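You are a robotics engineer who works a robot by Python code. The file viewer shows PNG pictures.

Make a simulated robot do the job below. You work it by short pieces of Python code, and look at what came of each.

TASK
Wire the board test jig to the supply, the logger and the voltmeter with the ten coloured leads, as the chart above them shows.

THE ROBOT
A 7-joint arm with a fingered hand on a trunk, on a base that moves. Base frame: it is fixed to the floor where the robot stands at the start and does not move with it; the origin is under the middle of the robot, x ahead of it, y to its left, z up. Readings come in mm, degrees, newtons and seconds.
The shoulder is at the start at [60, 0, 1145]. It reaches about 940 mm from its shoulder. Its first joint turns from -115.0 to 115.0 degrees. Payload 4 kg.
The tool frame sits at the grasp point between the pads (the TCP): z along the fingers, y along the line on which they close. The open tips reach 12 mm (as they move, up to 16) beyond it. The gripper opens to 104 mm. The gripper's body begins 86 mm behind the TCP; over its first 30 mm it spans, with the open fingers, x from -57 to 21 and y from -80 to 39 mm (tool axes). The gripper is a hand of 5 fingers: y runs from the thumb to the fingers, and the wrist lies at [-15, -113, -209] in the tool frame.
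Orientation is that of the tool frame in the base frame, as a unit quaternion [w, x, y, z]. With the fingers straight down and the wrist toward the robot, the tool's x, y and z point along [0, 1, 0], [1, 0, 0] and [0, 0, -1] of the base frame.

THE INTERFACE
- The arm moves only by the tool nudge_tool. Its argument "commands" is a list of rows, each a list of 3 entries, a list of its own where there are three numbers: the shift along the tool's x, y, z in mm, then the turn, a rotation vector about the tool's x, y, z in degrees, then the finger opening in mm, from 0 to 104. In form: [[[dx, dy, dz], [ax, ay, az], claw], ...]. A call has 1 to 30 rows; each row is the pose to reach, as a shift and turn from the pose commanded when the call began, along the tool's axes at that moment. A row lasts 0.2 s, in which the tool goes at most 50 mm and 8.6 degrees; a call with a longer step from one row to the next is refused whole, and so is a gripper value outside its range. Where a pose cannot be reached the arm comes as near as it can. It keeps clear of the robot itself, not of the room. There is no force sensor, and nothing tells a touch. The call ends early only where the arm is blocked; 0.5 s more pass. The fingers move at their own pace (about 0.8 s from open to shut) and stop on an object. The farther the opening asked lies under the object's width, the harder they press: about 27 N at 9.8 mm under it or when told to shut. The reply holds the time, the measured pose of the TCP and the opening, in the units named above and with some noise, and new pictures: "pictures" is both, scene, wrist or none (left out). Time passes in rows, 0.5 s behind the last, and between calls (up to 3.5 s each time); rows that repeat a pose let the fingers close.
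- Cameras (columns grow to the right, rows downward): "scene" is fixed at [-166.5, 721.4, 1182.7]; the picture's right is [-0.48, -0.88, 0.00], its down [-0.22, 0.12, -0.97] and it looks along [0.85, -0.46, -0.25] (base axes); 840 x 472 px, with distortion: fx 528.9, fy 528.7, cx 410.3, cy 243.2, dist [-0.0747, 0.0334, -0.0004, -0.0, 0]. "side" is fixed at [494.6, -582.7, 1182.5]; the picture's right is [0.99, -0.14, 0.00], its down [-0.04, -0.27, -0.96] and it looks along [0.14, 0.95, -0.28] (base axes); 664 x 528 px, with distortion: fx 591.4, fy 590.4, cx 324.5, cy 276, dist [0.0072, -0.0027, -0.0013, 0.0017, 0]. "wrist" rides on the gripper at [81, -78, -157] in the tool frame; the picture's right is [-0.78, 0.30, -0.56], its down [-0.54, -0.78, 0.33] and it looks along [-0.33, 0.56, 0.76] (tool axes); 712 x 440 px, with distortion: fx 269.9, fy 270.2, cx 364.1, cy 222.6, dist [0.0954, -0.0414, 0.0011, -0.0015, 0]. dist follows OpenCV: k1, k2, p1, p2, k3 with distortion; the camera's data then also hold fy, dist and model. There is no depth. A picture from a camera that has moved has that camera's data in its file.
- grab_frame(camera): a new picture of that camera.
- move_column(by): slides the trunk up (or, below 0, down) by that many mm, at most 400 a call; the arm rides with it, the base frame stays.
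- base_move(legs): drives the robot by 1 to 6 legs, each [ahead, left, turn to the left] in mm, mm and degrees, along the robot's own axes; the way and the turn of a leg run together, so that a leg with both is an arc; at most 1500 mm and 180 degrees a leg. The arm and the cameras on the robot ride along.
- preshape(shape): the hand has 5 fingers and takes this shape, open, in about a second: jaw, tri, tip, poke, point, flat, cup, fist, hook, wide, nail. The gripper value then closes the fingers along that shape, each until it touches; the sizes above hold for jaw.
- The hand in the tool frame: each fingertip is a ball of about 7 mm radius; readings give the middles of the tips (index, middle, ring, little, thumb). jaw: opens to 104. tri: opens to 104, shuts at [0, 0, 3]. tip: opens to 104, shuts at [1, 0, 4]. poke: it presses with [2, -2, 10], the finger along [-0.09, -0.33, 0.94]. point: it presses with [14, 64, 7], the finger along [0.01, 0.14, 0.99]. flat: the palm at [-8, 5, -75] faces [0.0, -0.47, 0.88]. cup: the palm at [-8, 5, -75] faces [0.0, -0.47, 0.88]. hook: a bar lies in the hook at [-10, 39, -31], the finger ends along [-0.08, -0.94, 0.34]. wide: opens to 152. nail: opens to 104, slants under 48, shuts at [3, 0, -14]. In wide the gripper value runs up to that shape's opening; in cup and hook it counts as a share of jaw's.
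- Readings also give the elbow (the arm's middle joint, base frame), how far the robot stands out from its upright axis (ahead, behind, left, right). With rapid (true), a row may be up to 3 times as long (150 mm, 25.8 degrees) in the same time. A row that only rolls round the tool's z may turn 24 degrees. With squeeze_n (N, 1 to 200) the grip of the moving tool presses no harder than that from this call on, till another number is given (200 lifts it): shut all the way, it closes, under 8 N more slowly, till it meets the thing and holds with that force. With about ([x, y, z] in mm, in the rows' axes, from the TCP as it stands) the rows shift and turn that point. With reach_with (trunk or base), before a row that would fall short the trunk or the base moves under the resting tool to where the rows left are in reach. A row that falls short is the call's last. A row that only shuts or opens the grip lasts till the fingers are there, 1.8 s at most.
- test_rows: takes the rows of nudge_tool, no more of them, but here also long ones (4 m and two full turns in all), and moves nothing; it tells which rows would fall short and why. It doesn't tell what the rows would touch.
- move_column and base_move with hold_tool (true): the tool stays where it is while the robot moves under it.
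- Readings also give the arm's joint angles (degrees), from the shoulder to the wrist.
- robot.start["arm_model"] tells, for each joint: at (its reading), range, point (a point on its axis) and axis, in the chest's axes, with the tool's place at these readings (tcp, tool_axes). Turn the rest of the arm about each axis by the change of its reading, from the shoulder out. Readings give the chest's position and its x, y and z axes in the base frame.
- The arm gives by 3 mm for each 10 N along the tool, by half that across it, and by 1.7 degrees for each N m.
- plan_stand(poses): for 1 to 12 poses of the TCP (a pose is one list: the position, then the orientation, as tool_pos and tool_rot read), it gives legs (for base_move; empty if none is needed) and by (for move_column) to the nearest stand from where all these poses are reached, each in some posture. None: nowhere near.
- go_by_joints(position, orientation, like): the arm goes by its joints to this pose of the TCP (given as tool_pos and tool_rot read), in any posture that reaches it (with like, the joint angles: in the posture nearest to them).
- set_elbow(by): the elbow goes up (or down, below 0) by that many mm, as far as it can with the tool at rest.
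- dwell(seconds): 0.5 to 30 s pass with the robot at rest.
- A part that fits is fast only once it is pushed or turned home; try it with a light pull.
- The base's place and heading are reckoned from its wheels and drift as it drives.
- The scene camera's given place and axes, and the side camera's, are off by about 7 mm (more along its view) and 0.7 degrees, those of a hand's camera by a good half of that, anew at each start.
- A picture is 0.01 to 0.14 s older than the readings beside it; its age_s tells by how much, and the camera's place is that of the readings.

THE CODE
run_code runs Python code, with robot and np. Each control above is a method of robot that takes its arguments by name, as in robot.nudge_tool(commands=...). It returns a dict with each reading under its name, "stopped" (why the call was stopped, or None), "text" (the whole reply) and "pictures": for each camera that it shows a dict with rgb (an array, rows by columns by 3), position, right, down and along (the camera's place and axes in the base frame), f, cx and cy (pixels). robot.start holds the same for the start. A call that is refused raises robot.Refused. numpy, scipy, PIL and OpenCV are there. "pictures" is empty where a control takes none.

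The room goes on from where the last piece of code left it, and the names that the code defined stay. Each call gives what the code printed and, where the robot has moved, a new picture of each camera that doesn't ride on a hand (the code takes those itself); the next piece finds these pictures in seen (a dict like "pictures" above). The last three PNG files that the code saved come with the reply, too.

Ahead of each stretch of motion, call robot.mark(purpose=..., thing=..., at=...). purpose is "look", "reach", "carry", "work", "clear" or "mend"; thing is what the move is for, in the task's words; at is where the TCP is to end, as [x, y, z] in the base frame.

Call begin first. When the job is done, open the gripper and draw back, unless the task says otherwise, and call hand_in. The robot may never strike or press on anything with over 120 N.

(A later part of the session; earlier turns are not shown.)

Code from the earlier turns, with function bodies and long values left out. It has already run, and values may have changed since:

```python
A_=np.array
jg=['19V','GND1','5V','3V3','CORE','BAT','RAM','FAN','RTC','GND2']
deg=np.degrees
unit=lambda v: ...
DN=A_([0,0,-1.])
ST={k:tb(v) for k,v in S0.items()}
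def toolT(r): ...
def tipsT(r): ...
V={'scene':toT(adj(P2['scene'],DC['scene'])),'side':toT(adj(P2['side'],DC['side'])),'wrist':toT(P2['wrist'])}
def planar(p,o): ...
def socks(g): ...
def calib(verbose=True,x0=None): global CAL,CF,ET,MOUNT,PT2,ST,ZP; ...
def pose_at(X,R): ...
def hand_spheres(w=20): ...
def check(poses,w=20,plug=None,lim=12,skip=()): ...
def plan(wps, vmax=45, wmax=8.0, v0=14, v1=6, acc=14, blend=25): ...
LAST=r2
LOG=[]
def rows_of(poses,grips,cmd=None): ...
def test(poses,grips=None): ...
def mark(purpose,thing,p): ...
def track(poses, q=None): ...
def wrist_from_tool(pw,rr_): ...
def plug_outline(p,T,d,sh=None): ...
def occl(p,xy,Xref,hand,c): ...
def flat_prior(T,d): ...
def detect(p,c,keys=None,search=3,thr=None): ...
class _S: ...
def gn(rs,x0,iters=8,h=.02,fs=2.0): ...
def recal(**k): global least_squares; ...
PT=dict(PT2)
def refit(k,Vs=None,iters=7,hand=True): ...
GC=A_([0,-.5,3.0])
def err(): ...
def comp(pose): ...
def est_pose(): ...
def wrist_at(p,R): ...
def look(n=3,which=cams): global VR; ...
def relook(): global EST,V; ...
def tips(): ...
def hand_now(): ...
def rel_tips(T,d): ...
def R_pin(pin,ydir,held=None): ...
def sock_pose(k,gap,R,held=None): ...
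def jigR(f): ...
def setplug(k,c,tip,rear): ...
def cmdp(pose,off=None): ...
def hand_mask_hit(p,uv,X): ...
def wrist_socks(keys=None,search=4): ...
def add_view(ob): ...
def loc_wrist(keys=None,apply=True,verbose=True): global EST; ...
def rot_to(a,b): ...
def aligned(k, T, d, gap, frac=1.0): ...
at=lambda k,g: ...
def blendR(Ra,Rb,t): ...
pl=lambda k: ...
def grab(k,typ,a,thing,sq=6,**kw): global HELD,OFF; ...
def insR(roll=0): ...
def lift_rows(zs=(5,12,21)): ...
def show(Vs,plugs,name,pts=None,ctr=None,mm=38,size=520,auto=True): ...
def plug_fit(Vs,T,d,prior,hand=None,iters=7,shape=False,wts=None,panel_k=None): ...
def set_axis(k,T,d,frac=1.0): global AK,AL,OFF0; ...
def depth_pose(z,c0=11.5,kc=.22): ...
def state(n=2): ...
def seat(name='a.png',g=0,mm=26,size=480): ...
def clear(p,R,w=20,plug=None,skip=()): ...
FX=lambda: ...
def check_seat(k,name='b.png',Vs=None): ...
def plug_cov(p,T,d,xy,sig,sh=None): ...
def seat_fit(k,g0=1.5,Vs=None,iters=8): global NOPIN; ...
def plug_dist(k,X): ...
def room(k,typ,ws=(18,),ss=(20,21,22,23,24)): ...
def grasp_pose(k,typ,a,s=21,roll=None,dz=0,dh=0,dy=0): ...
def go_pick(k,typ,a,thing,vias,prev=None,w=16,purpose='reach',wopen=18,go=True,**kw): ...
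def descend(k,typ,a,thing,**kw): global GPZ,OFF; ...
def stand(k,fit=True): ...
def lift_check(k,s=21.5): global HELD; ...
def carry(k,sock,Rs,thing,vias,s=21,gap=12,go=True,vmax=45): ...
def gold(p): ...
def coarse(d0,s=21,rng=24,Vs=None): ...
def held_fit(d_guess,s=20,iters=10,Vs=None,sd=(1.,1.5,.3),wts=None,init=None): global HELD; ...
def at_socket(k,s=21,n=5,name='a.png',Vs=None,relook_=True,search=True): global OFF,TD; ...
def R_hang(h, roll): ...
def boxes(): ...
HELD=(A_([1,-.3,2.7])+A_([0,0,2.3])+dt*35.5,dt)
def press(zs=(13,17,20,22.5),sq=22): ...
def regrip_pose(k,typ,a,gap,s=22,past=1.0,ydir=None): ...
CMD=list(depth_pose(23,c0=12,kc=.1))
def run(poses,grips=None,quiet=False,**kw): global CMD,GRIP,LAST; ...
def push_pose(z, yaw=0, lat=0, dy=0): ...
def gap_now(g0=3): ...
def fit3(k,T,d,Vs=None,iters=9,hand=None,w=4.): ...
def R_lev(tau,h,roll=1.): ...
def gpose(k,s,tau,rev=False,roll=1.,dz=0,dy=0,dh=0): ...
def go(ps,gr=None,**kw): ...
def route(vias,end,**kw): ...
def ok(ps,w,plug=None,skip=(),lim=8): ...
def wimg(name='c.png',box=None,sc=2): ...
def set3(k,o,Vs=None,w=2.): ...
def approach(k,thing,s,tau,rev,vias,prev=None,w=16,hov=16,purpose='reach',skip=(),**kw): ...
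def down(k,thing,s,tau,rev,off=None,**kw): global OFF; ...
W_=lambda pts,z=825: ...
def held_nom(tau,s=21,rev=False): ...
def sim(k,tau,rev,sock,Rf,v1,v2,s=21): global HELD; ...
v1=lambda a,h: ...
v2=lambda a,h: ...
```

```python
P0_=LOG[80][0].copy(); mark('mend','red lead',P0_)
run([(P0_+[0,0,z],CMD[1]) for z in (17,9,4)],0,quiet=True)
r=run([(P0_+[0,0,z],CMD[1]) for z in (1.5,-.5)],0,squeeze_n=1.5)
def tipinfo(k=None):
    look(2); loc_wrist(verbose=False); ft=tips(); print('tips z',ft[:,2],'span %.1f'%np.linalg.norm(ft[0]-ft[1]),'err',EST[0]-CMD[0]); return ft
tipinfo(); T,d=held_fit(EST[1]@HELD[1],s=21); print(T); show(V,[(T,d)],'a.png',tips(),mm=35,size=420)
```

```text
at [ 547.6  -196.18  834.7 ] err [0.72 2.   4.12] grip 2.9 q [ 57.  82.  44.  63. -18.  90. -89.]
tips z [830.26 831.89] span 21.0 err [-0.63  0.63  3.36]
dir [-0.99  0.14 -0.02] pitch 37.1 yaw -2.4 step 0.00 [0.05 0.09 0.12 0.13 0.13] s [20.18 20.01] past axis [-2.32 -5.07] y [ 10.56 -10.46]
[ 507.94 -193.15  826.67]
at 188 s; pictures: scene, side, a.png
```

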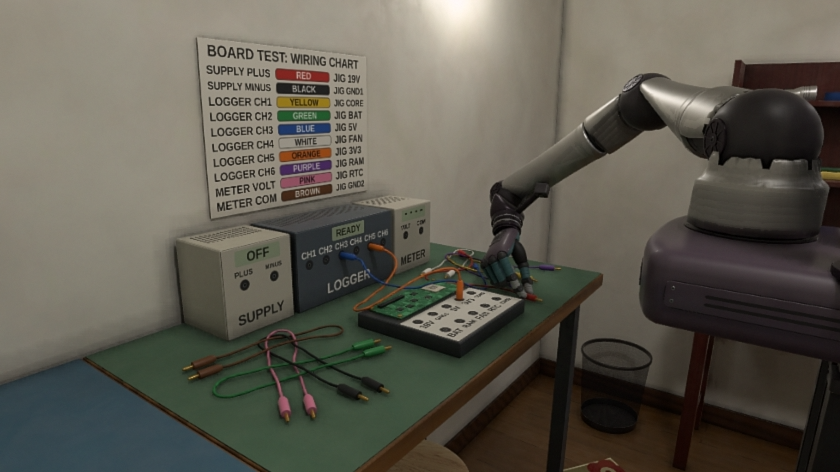

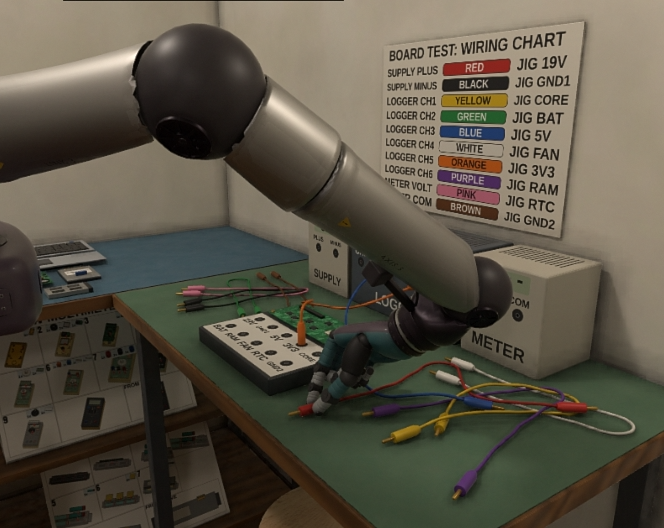

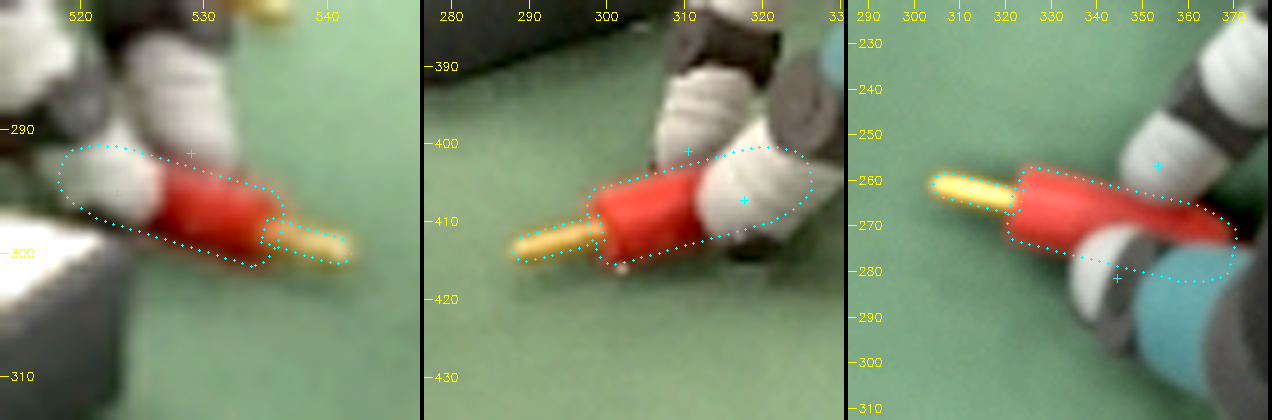

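```python
run([(P0_+[0,.5,1.2],CMD[1])],14,quiet=True); tipinfo(); refit('red2'); T,d=pl('red2'); y=unit(np.cross(DN,d)); print('lateral',(tips()-T)@y,'s',(T-tips())@d-15); show(V,[(T,d)],'a.png',tips(),mm=35,size=420)
```

```text
tips z [829.35 830.32] span 31.1 err [-1.28 -0.28  0.82]
red2 [ 508.06 -191.49  826.41] moved [-0.87 -0.15  0.06] head 172.5 step 0.0 [0.05 0.07 0.1  0.11 0.11]
lateral [ 13.53 -17.49] s [20.62 19.65]
at 189 s; pictures: scene, side, a.png
```

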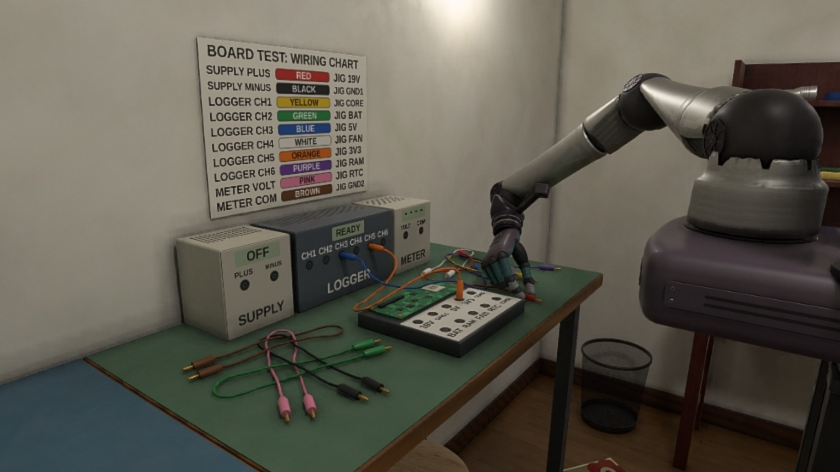

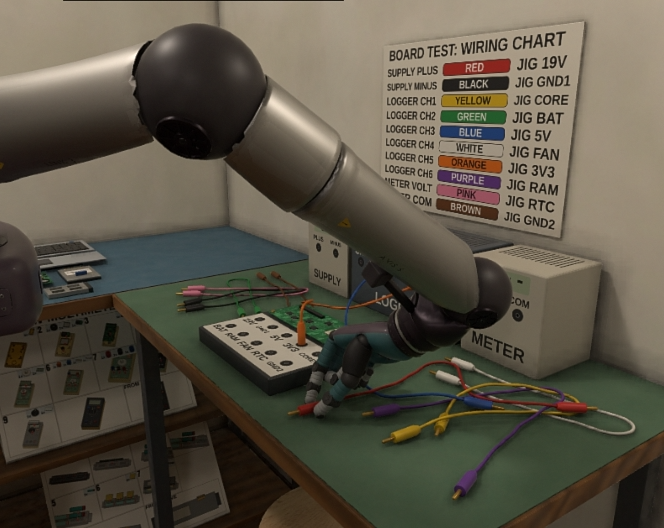

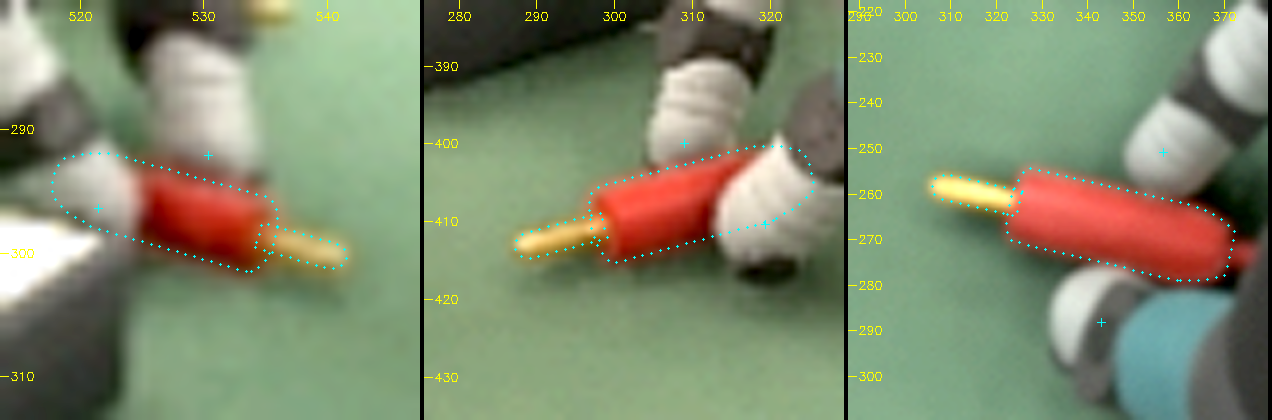

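```python
run([(CMD[0]+CMD[1][:,1]*1.2+[.6,0,0],CMD[1])],0,squeeze_n=6); tipinfo(); T,d=held_fit(pl('red2')[1],s=21); show(V,[(T,d)],'a.png',tips(),mm=35,size=420)
```

```text
at [ 547.8  -198.05  833.2 ] err [ 0.11 -1.56  0.9 ] grip 4.3 q [ 56.  82.  44.  63. -18.  90. -88.]
tips z [829.74 830.58] span 20.9 err [-0.84 -0.67  0.89]
dir [-0.99  0.13 -0.01] pitch 36.7 yaw -3.1 step 0.00 [0.05 0.08 0.11 0.13 0.13] s [19.47 20.68] past axis [-2.29 -4.39] y [  7.72 -13.14]
at 191 s; pictures: scene, side, a.png
```

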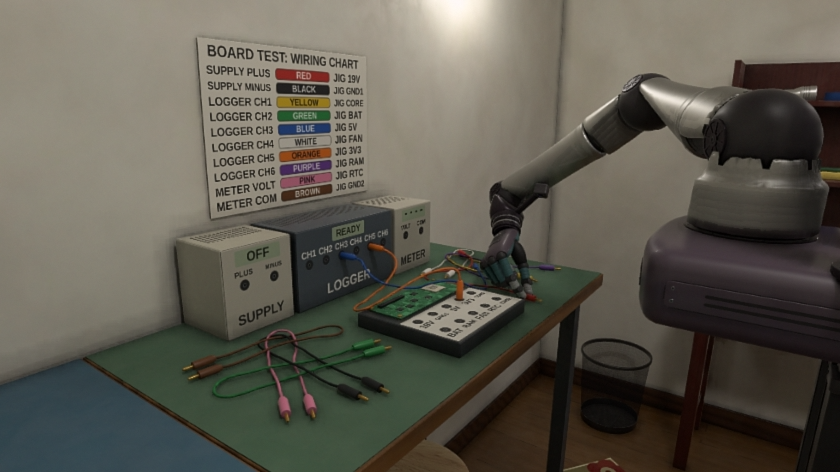

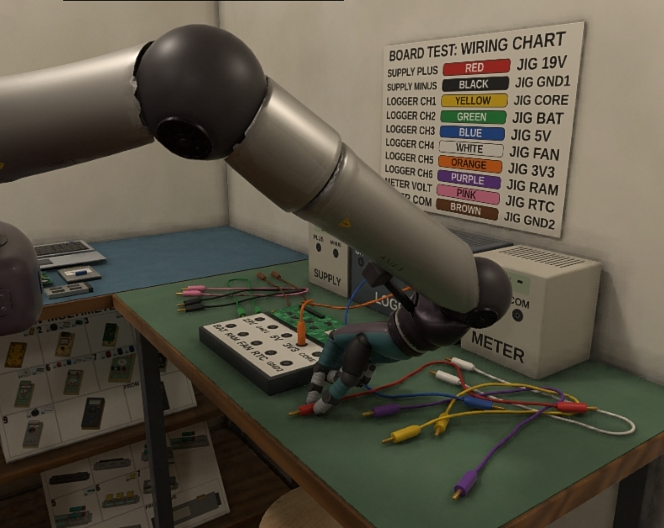

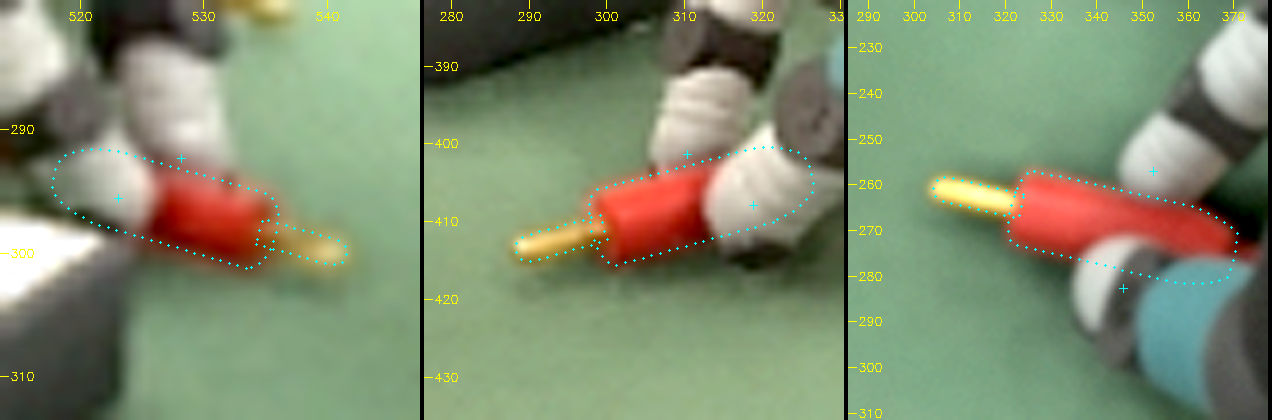

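```python
look(12); loc_wrist(); T,d=held_fit(pl('red2')[1],s=21); print(T,HELD); print(LAST['text'])
show(V,[],'a.png',None,mm=22,size=620,ctr=T-d*34)
```

```text
loc ['19V', 'GND1', '5V', 'BAT', 'RAM', 'FAN', 'RTC', 'GND2', 'CH1', 'CH2'] -> [-1.49  0.16  0.12  0.11  0.1  -0.03] max res px 0.5
dir [-0.99  0.13 -0.01] pitch 36.7 yaw -3.1 step 0.00 [0.05 0.08 0.11 0.13 0.13] s [19.48 20.69] past axis [-2.3 -4.4] y [  7.73 -13.14]
[ 508.59 -192.97  826.44] (array([27.06, -2.95, 28.03]), array([ 0.8 , -0.05,  0.6 ]))
clock: 191.0
tool_pos: [579.2, 61.9, 833.2]
tool_rot: [-0.308, -0.132, 0.942, -0.032]
grip_width: 4.3
shape: tip
fingertips: [[1.5, 8.8, 5.6], [-8.1, -3.4, -57.9], [-25.6, -6.3, -63.7], [-36.9, -6.0, -70.5], [0.4, -11.9, 3.2]]
joint angles: [56.5, 82.2, 43.8, 63.3, -17.7, 89.6, -88.5]
elbow: [465.9, -101.0, 1195.9]
joints allow a turn about the tool's z of: [250.0, -40.0]
trunk travel left (down, up): [-725.0, 265.0]
robot x, y, heading: [117.4, 51.2, 25.4]
stands out: [599.0, 276.0, 276.0, 384.0]
chest position: [118.6, 51.7, 1147.7]
chest axes: [[0.9035, 0.4286, -0.0014], [-0.4286, 0.9035, 0.0008], [0.0016, -0.0002, 1.0]]
at 191 s; pictures: a.png
```

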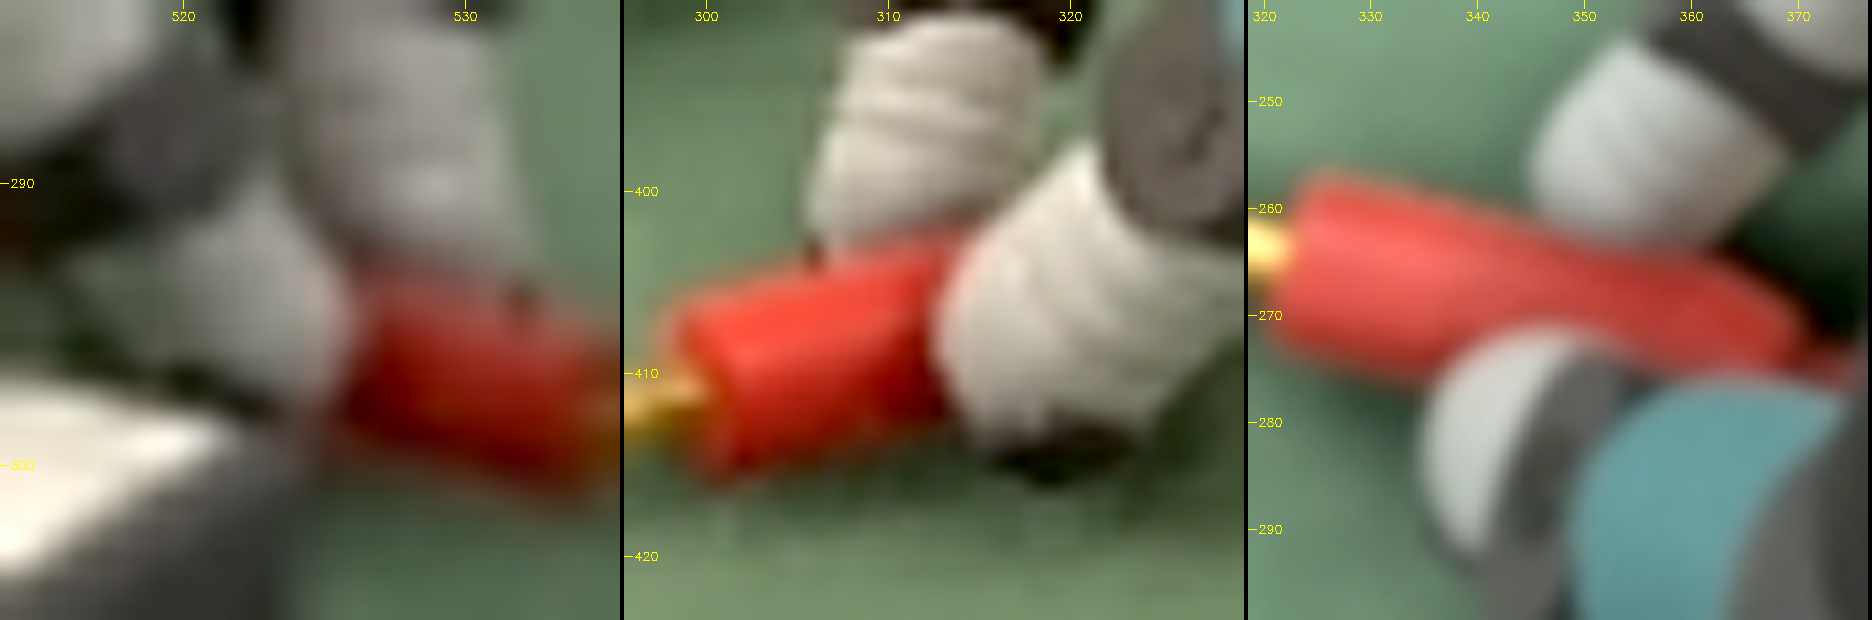

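```python
def depth_tool():
    T,d=HELD; zt=unit(A_([0,0,1.])-d[2]*d); return (T-A_([.3,-1,3.6]))@zt
mark('carry','red lead',ST['19V']+[0,0,21])
if lift_check('red2',21): print('depth',depth_tool()); show(V,[(EST[0]+EST[1]@HELD[0],EST[1]@HELD[1])],'a.png',tips(),mm=30,size=480)
```

```text
lifted: span 20.9 grip 4.3
dir [-0.99  0.12  0.01] pitch 35.1 yaw -3.4 step 0.00 [0.04 0.08 0.1  0.12 0.12] s [19.52 20.55] past axis [-2.85 -5.06] y [  7.86 -13.01]
depth 4.21515524527562
at 193 s; pictures: scene, side, a.png
```

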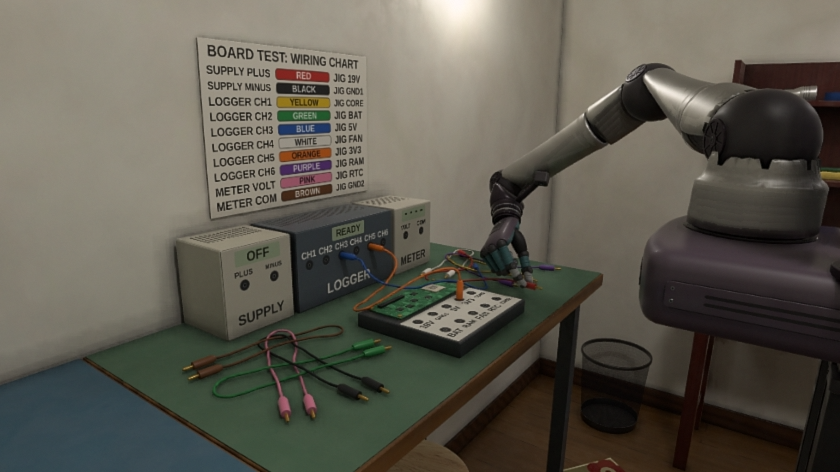

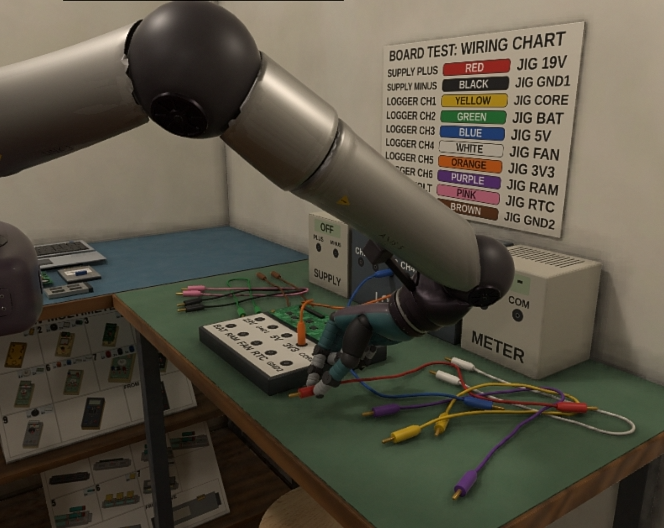

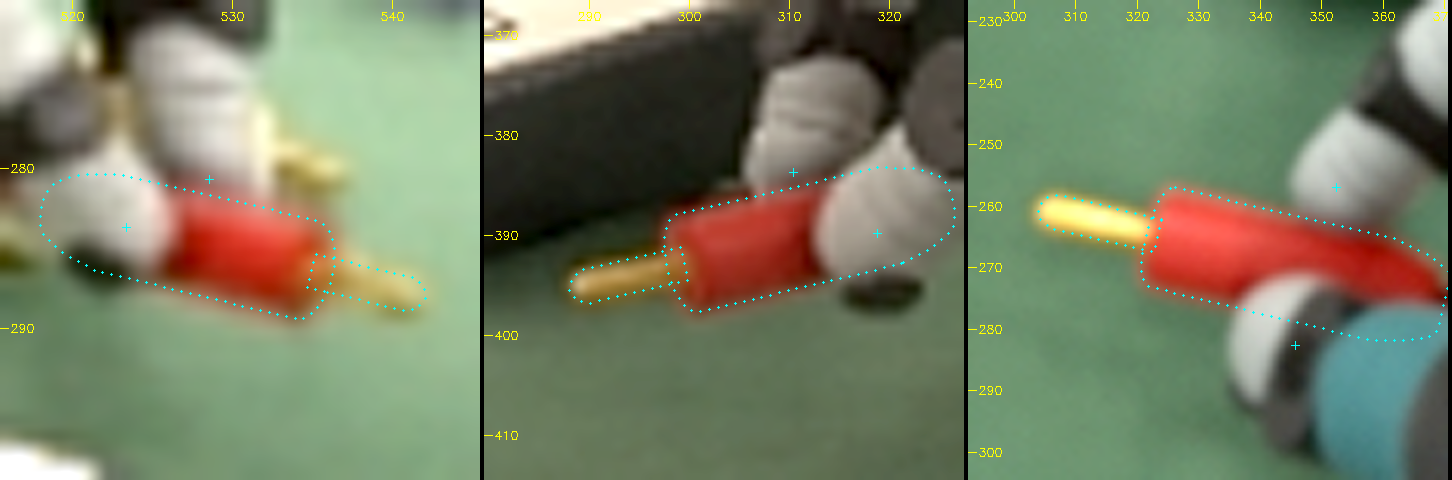

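```python
def carry2(k,sock,Rs,thing,vias,s=21,gap=11,sq=8,vmax=45,go_=True,off=None):
    hov=cmdp(sock_pose(sock,gap,Rs),A_([-.4,-.8,-.5 if sock in jg else -1.0]) if off is None else A_(off))
    ps=route(vias(CMD[0],hov[0]),hov,v0=12,v1=4,acc=10,vmax=vmax)
    if not ok(ps,10,HELD,(k,),lim=11) or not go_: print(track(ps)[::3].round()); return None
    ck=check(ps,10,HELD,11,skip=(k,))
    if any(v[0]<2 for v in ck.values()): print('collision'); return None
    PT.pop(k,None); mark('carry',thing,sock_pose(sock,-15,Rs)[0]); go(ps,0,squeeze_n=sq)
    r=at_socket(sock,s=s); print('depth %.1f'%depth_tool()); return r
carry2('red2','19V',jigR(0),'red lead',lambda a,h:[(a+[8,8,55],.25),([590,-75,945],.7),(h+[0,-32,32],.97)],s=20); wimg()
```

```text
16 {} reach ok
at [606.67  70.94 896.  ] err [0.57 0.54 0.09] grip 0.0 q [  64.   78.   54.  132.  -35.  -23. -123.]
loc ['19V', 'GND1', '5V', 'BAT', 'RAM', 'FAN', 'CH1', 'CH2'] -> [-1.   -1.03 -0.31 -0.03 -0.1  -0.04] max res px 0.2
est-cmd [-0.49 -0.55 -0.4 ]
dir [-0.16 -0.43 -0.89] pitch 21.2 yaw -29.1 step 0.02 [0.68 0.53 0.36 0.63 0.78] s [19.49 15.18] past axis [ 0.43 -0.81] y [12.39  0.2 ]
tip-socket [-10.83 -10.71  15.29] angle 27.5
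depth 0.2
at 203 s; pictures: scene, side, a.png, c.png
```

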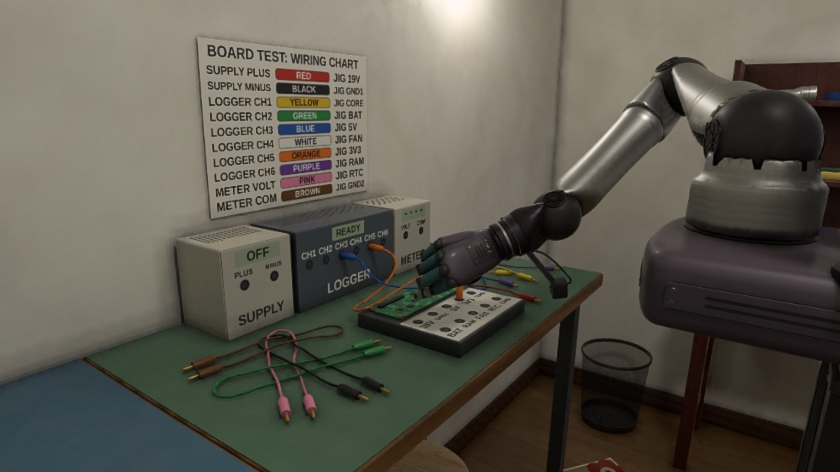

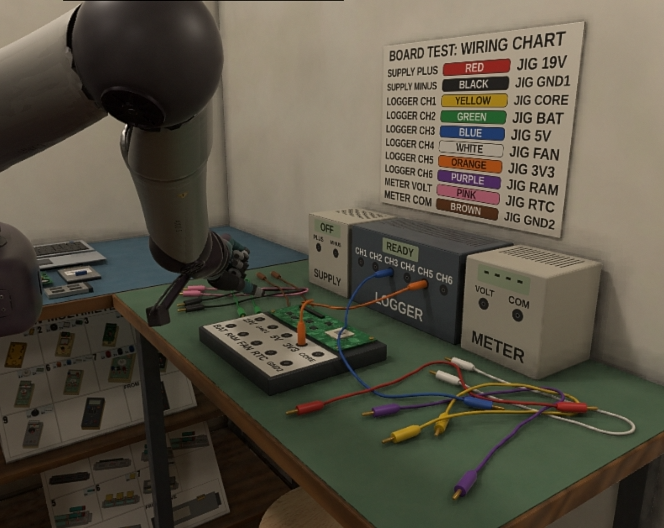

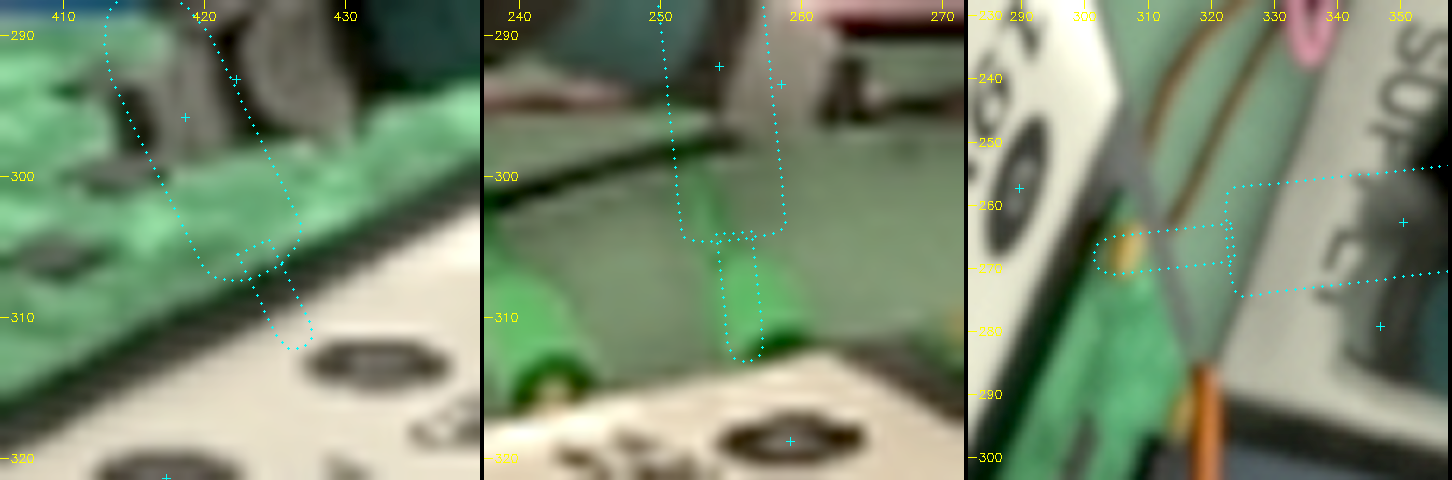

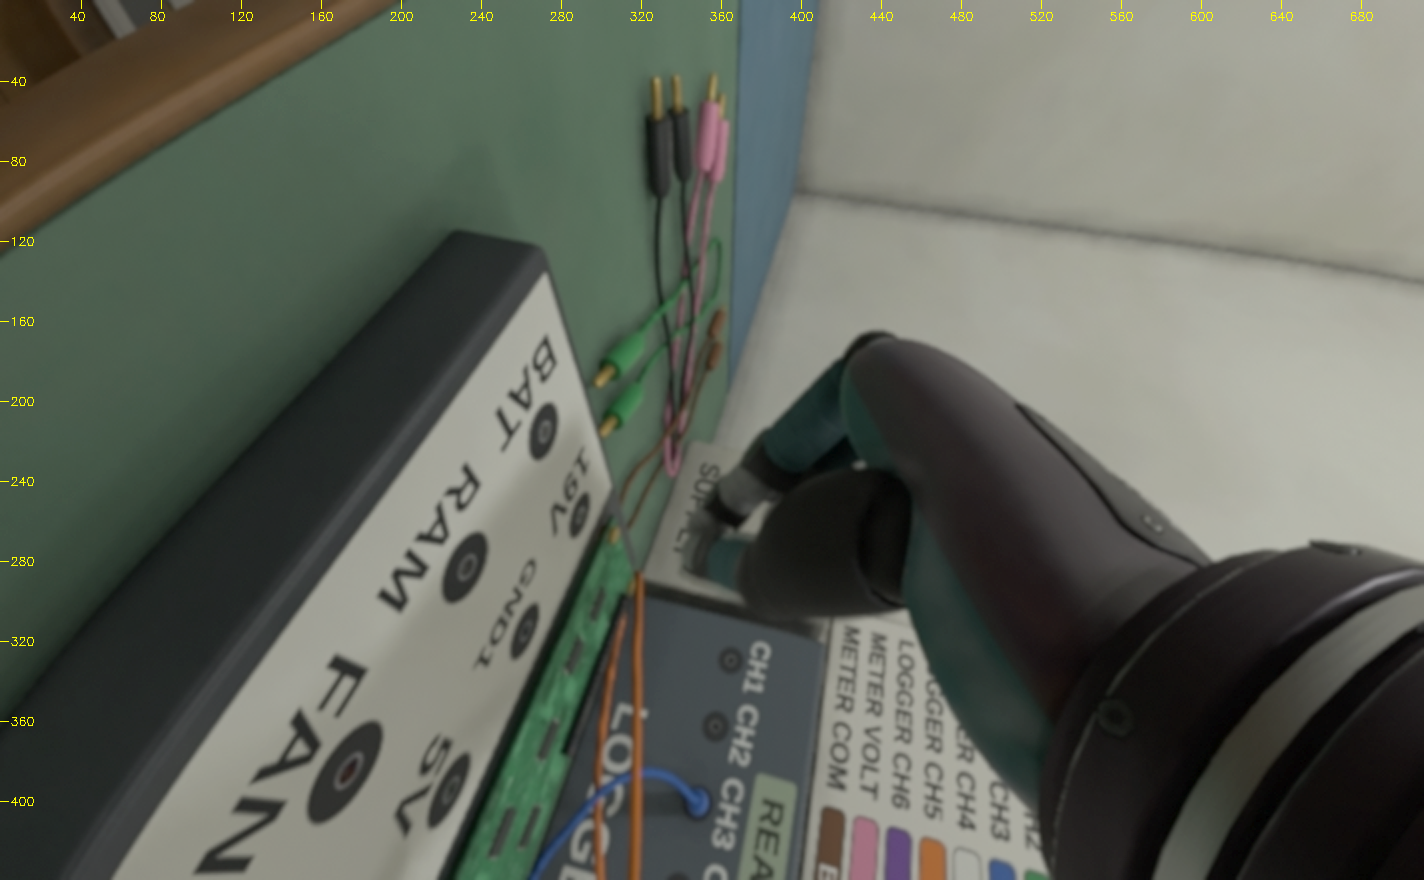

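```python
PT['red2']=(A_([508,-191,826.4]),A_([557,-198,826.4])); setplug('red2','side',(286.5,411.5),(324,404.5)); refit('red2',FX(),hand=False,iters=10)
mark('mend','red lead',CMD[0])
r=robot.preshape(shape='nail'); LAST=r; GRIP=r['grip_width']; print(r['text'])
look(3); wimg(); show(FX(),[pl('red2')],'a.png',mm=40,size=400)
```

```text
red2 [ 508.85 -186.88  826.61] len 48.6 head 165.7
red2 [ 507.45 -188.76  826.56] moved [-1.4  -1.88 -0.05] head 171.8 step 0.02 [0.14 0.14 0.09 0.26 0.1 ]
clock: 204.1
tool_pos: [514.4, 329.4, 896.1]
tool_rot: [0.444, -0.184, 0.867, 0.131]
grip_width: 96.6
shape: nail
fingertips: [[0.2, 56.2, 2.6], [-9.0, -4.5, -46.4], [-24.6, -7.1, -55.6], [-35.7, -7.9, -62.2], [-0.4, -56.3, 2.0]]
joint angles: [64.5, 77.6, 54.2, 131.5, -35.1, -22.6, -122.8]
elbow: [435.1, -137.1, 1219.8]
trunk travel left (down, up): [-725.0, 265.0]
robot x, y, heading: [117.4, 51.2, 25.4]
stands out: [493.0, 276.0, 276.0, 391.0]
chest position: [117.9, 52.8, 1144.9]
chest axes: [[0.9035, 0.4286, -0.0011], [-0.4286, 0.9035, 0.0003], [0.0011, 0.0002, 1.0]]
at 204 s; pictures: scene, side, c.png, a.png
```

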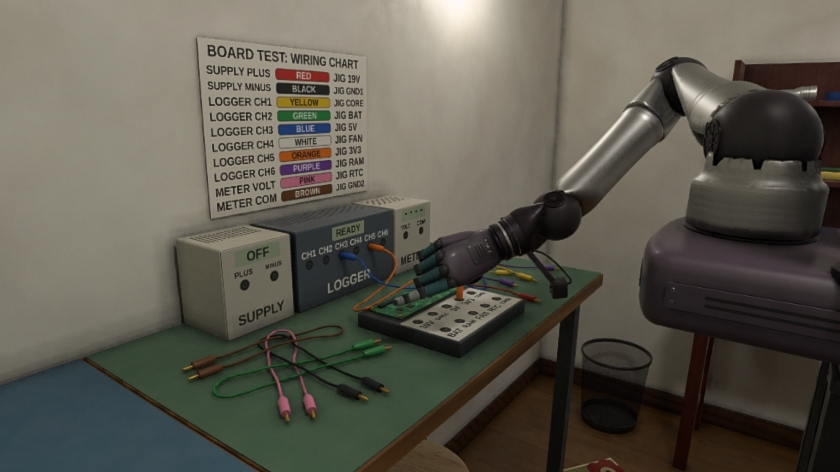

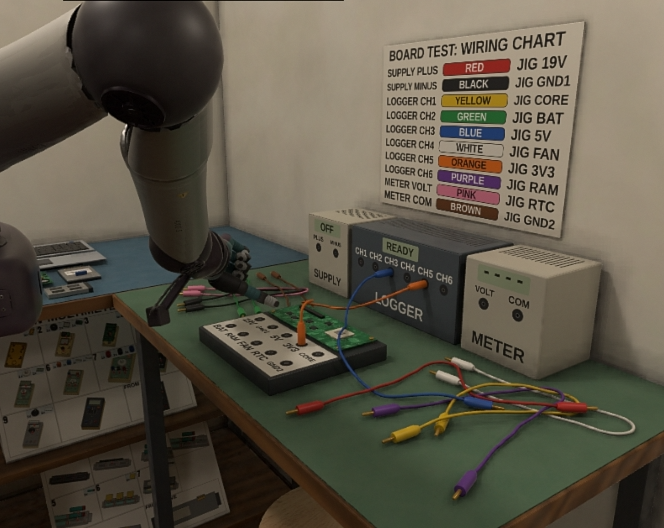

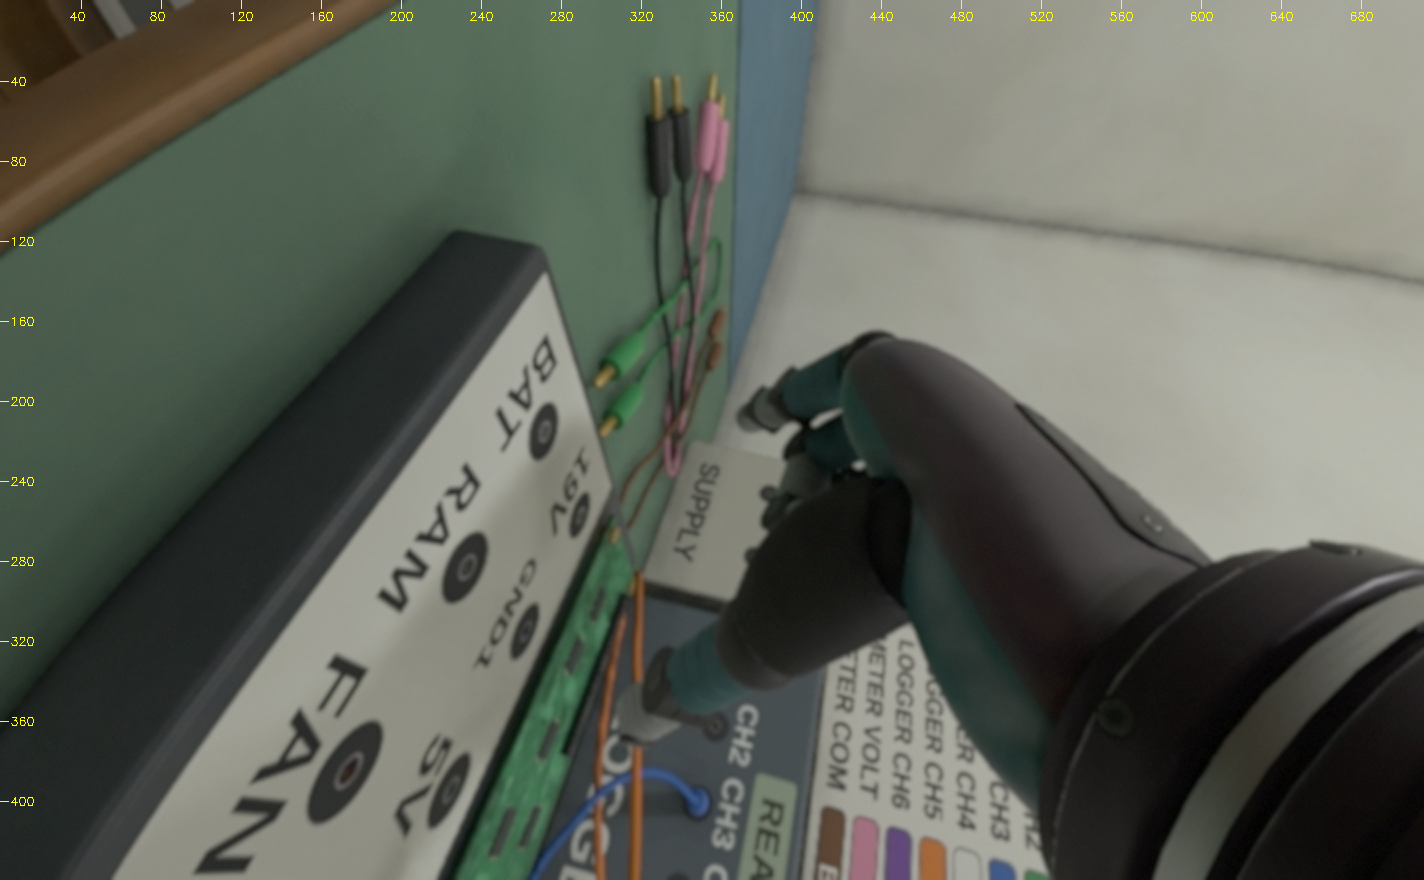

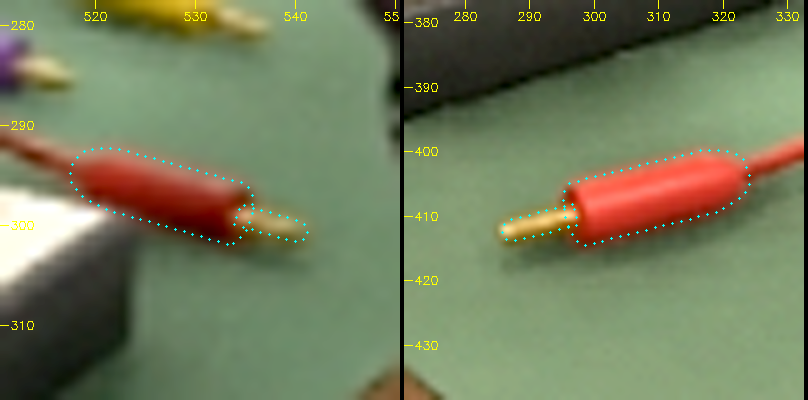

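```python
GC_TIP=GC.copy(); GC=A_([1.5,-.5,-8.])
approach('red2','red lead',20,26,False,lambda a,h:[(a+[-12,-15,42],.05),([575,-80,945],.4),(h+[4,6,45],.9)],w=20,hov=20,purpose='mend',roll=0)
print(LAST['fingertips'],LAST['grip_width']); wimg('c.png',(290,190,430,330),6)
show(V,[],'b.png',tips(),mm=32,size=560,ctr=tips().mean(0))
```

```text
14 {} reach ok
at [ 540.86 -193.79  841.5 ] err [ 1.04 -1.32  0.33] grip 20.1 q [ 61.  75.  45.  75. -18.  79. -94.]
est-cmd [-0.56 -0.93  0.09]
red2 [ 507.04 -188.51  826.23] [ 556.48 -195.88  827.36] head 171.5 pitch -1.3 0.0
moved [-0.41  0.25 -0.33]
[[3.3, 18.5, -14.0], [-9.0, -4.5, -46.4], [-26.1, -7.0, -55.5], [-35.7, -7.9, -62.2], [2.4, -17.4, -15.1]] 20.1
at 208 s; pictures: scene, side, a.png, c.png, b.png
```

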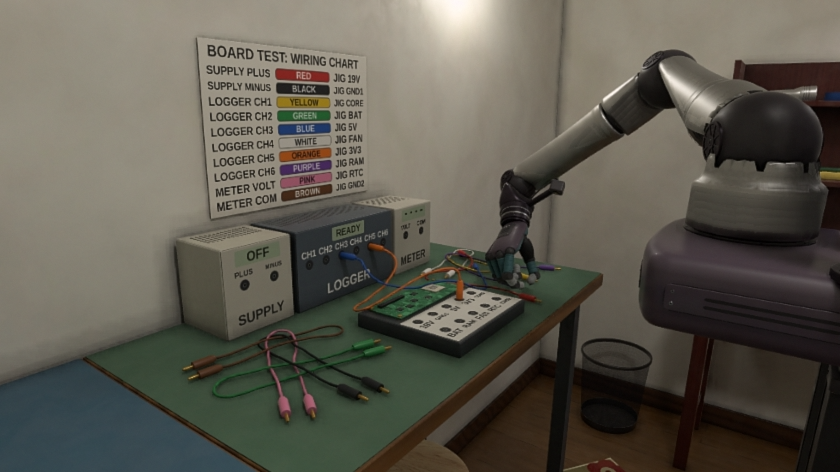

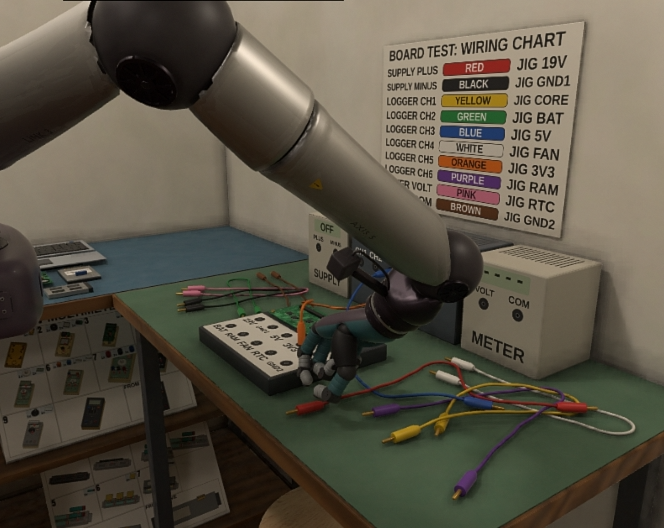

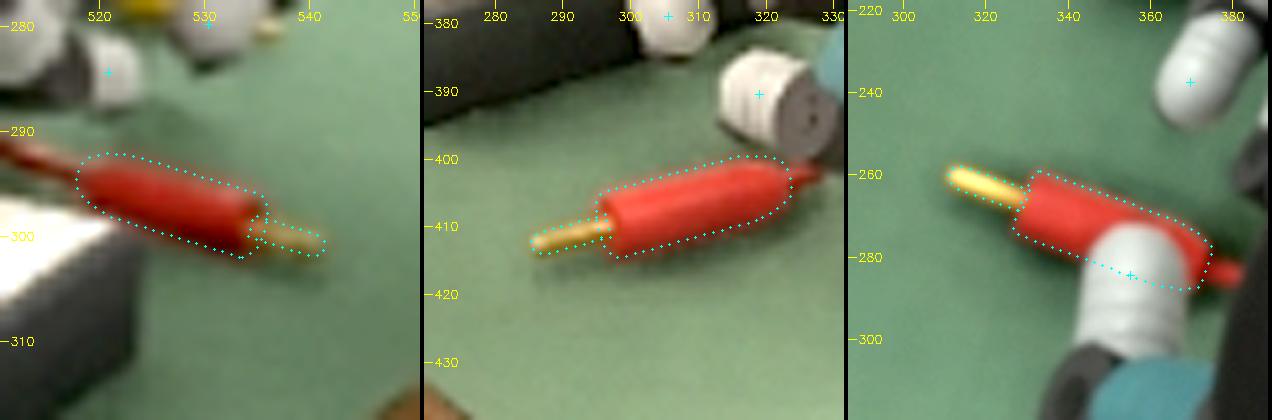

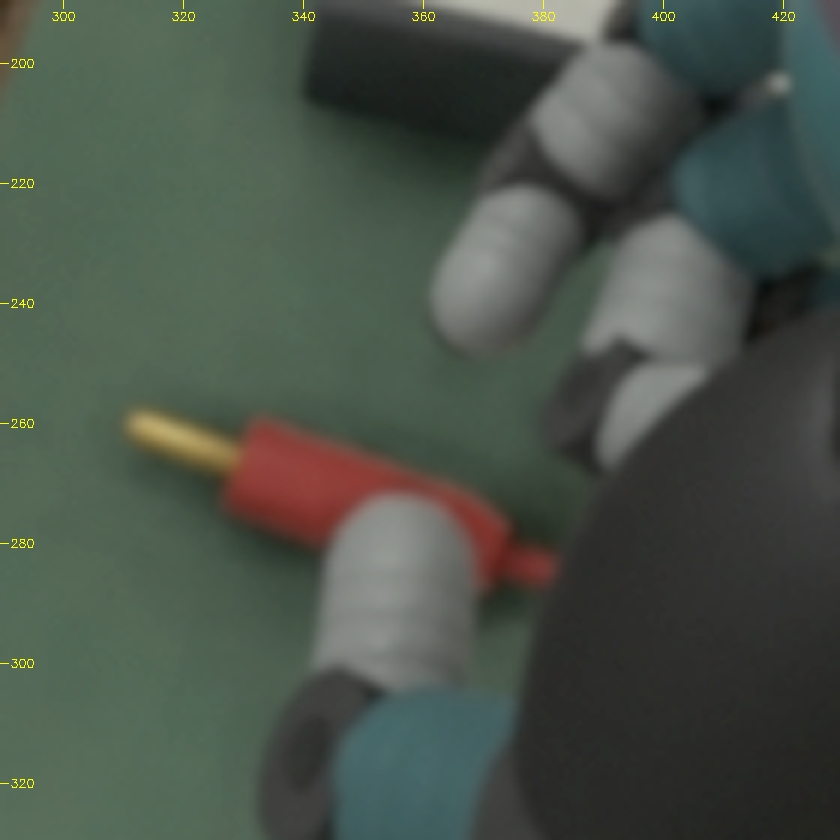

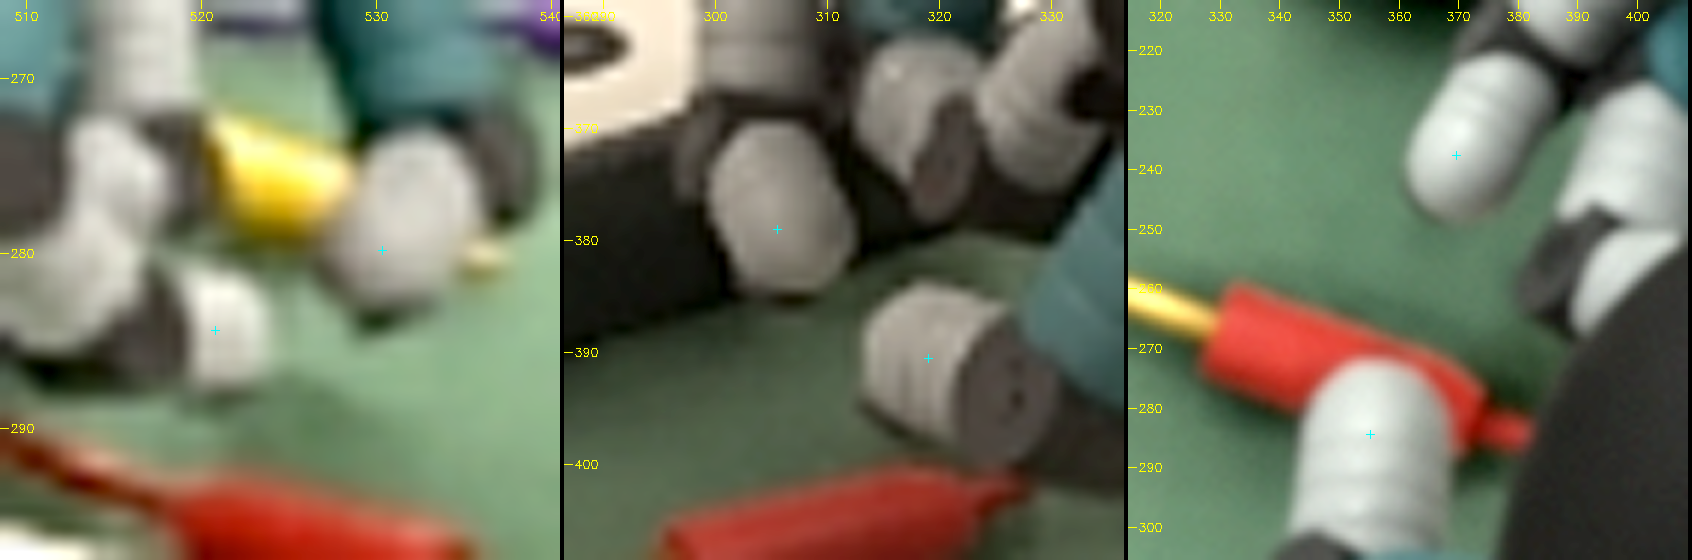

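```python
GC_NAIL=A_([2.9,0,-14.5]); GC=GC_NAIL.copy()
down('red2','red lead',21,20,False,off=[-.5,-.7,.2],roll=0,dz=-.9); mark('mend','red lead',CMD[0])
show(V,[pl('red2')],'a.png',tips(),mm=45,size=560)
```

```text
give [0.21 0.16 0.84] tips z [828.23 828.75] lateral [ 18.62 -17.28] s [20.61 21.99] span 35.9 [  3.3  18.5 -14.    2.4 -17.4 -15.1]
at 209 s; pictures: scene, side, a.png
```

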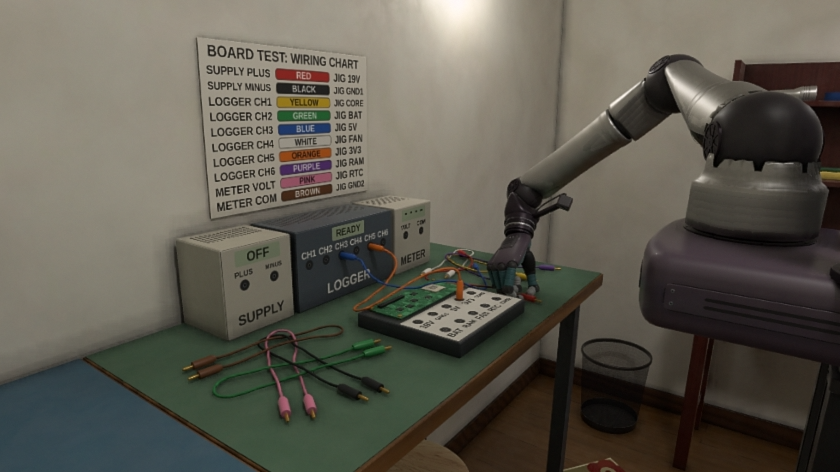

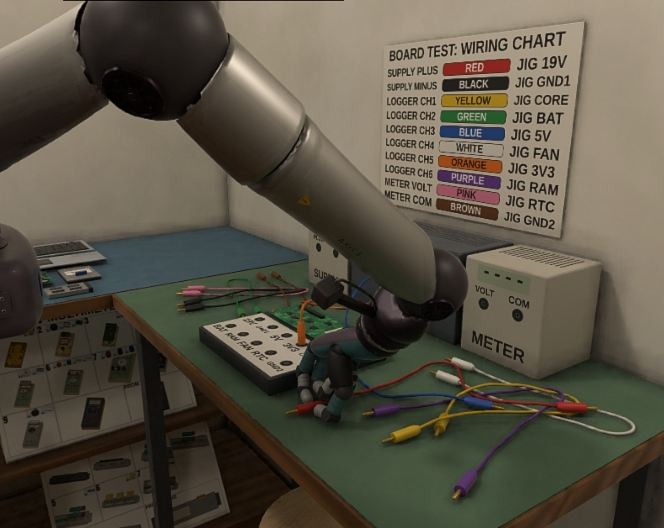

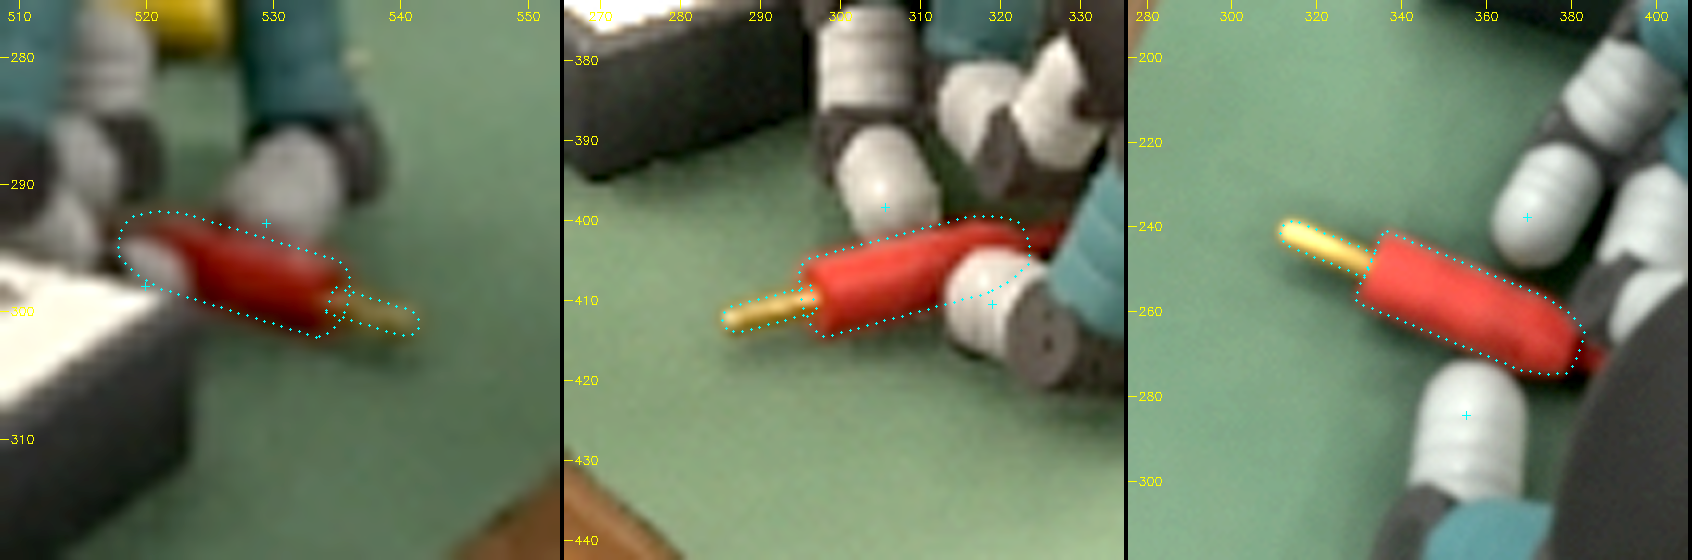

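```python
def depth_tool():
    T,d=HELD; zt=unit(A_([0,0,1.])-d[2]*d); return (T-GC)@zt
run([(CMD[0]+[0,0,-.3],CMD[1])],0,squeeze_n=6); tipinfo(); print(LAST['fingertips']); mark('carry','red lead',ST['19V']+[0,0,21])
if lift_check('red2',21): print('depth',depth_tool(),LAST['fingertips']); show(V,[(EST[0]+EST[1]@HELD[0],EST[1]@HELD[1])],'a.png',tips(),mm=40,size=560)
```

```text
at [ 541.93 -193.42  812.2 ] err [ 1.01 -0.63 -0.3 ] grip 10.3 q [ 63.  77.  45.  78. -20.  72. -98.]
tips z [827.23 828.46] span 23.2 err [-0.65 -1.04  0.35]
[[4.0, 9.9, -13.8], [-8.7, -3.9, -49.5], [-25.7, -7.3, -57.2], [-36.0, -8.1, -64.3], [3.0, -13.2, -15.6]]
lifted: span 24.3 grip 8.3
dir [-0.99  0.11 -0.  ] pitch 20.3 yaw -1.9 step 0.00 [0.04 0.07 0.12 0.13 0.14] s [21.01 21.13] past axis [-0.26 -2.67] y [ 11.72 -12.59]
depth 1.4488858763845327 [[3.1, 11.0, -13.3], [-8.6, -4.4, -54.2], [-24.8, -6.1, -60.9], [-37.3, -7.0, -66.1], [3.0, -13.2, -15.6]]
at 211 s; pictures: scene, side, a.png
```

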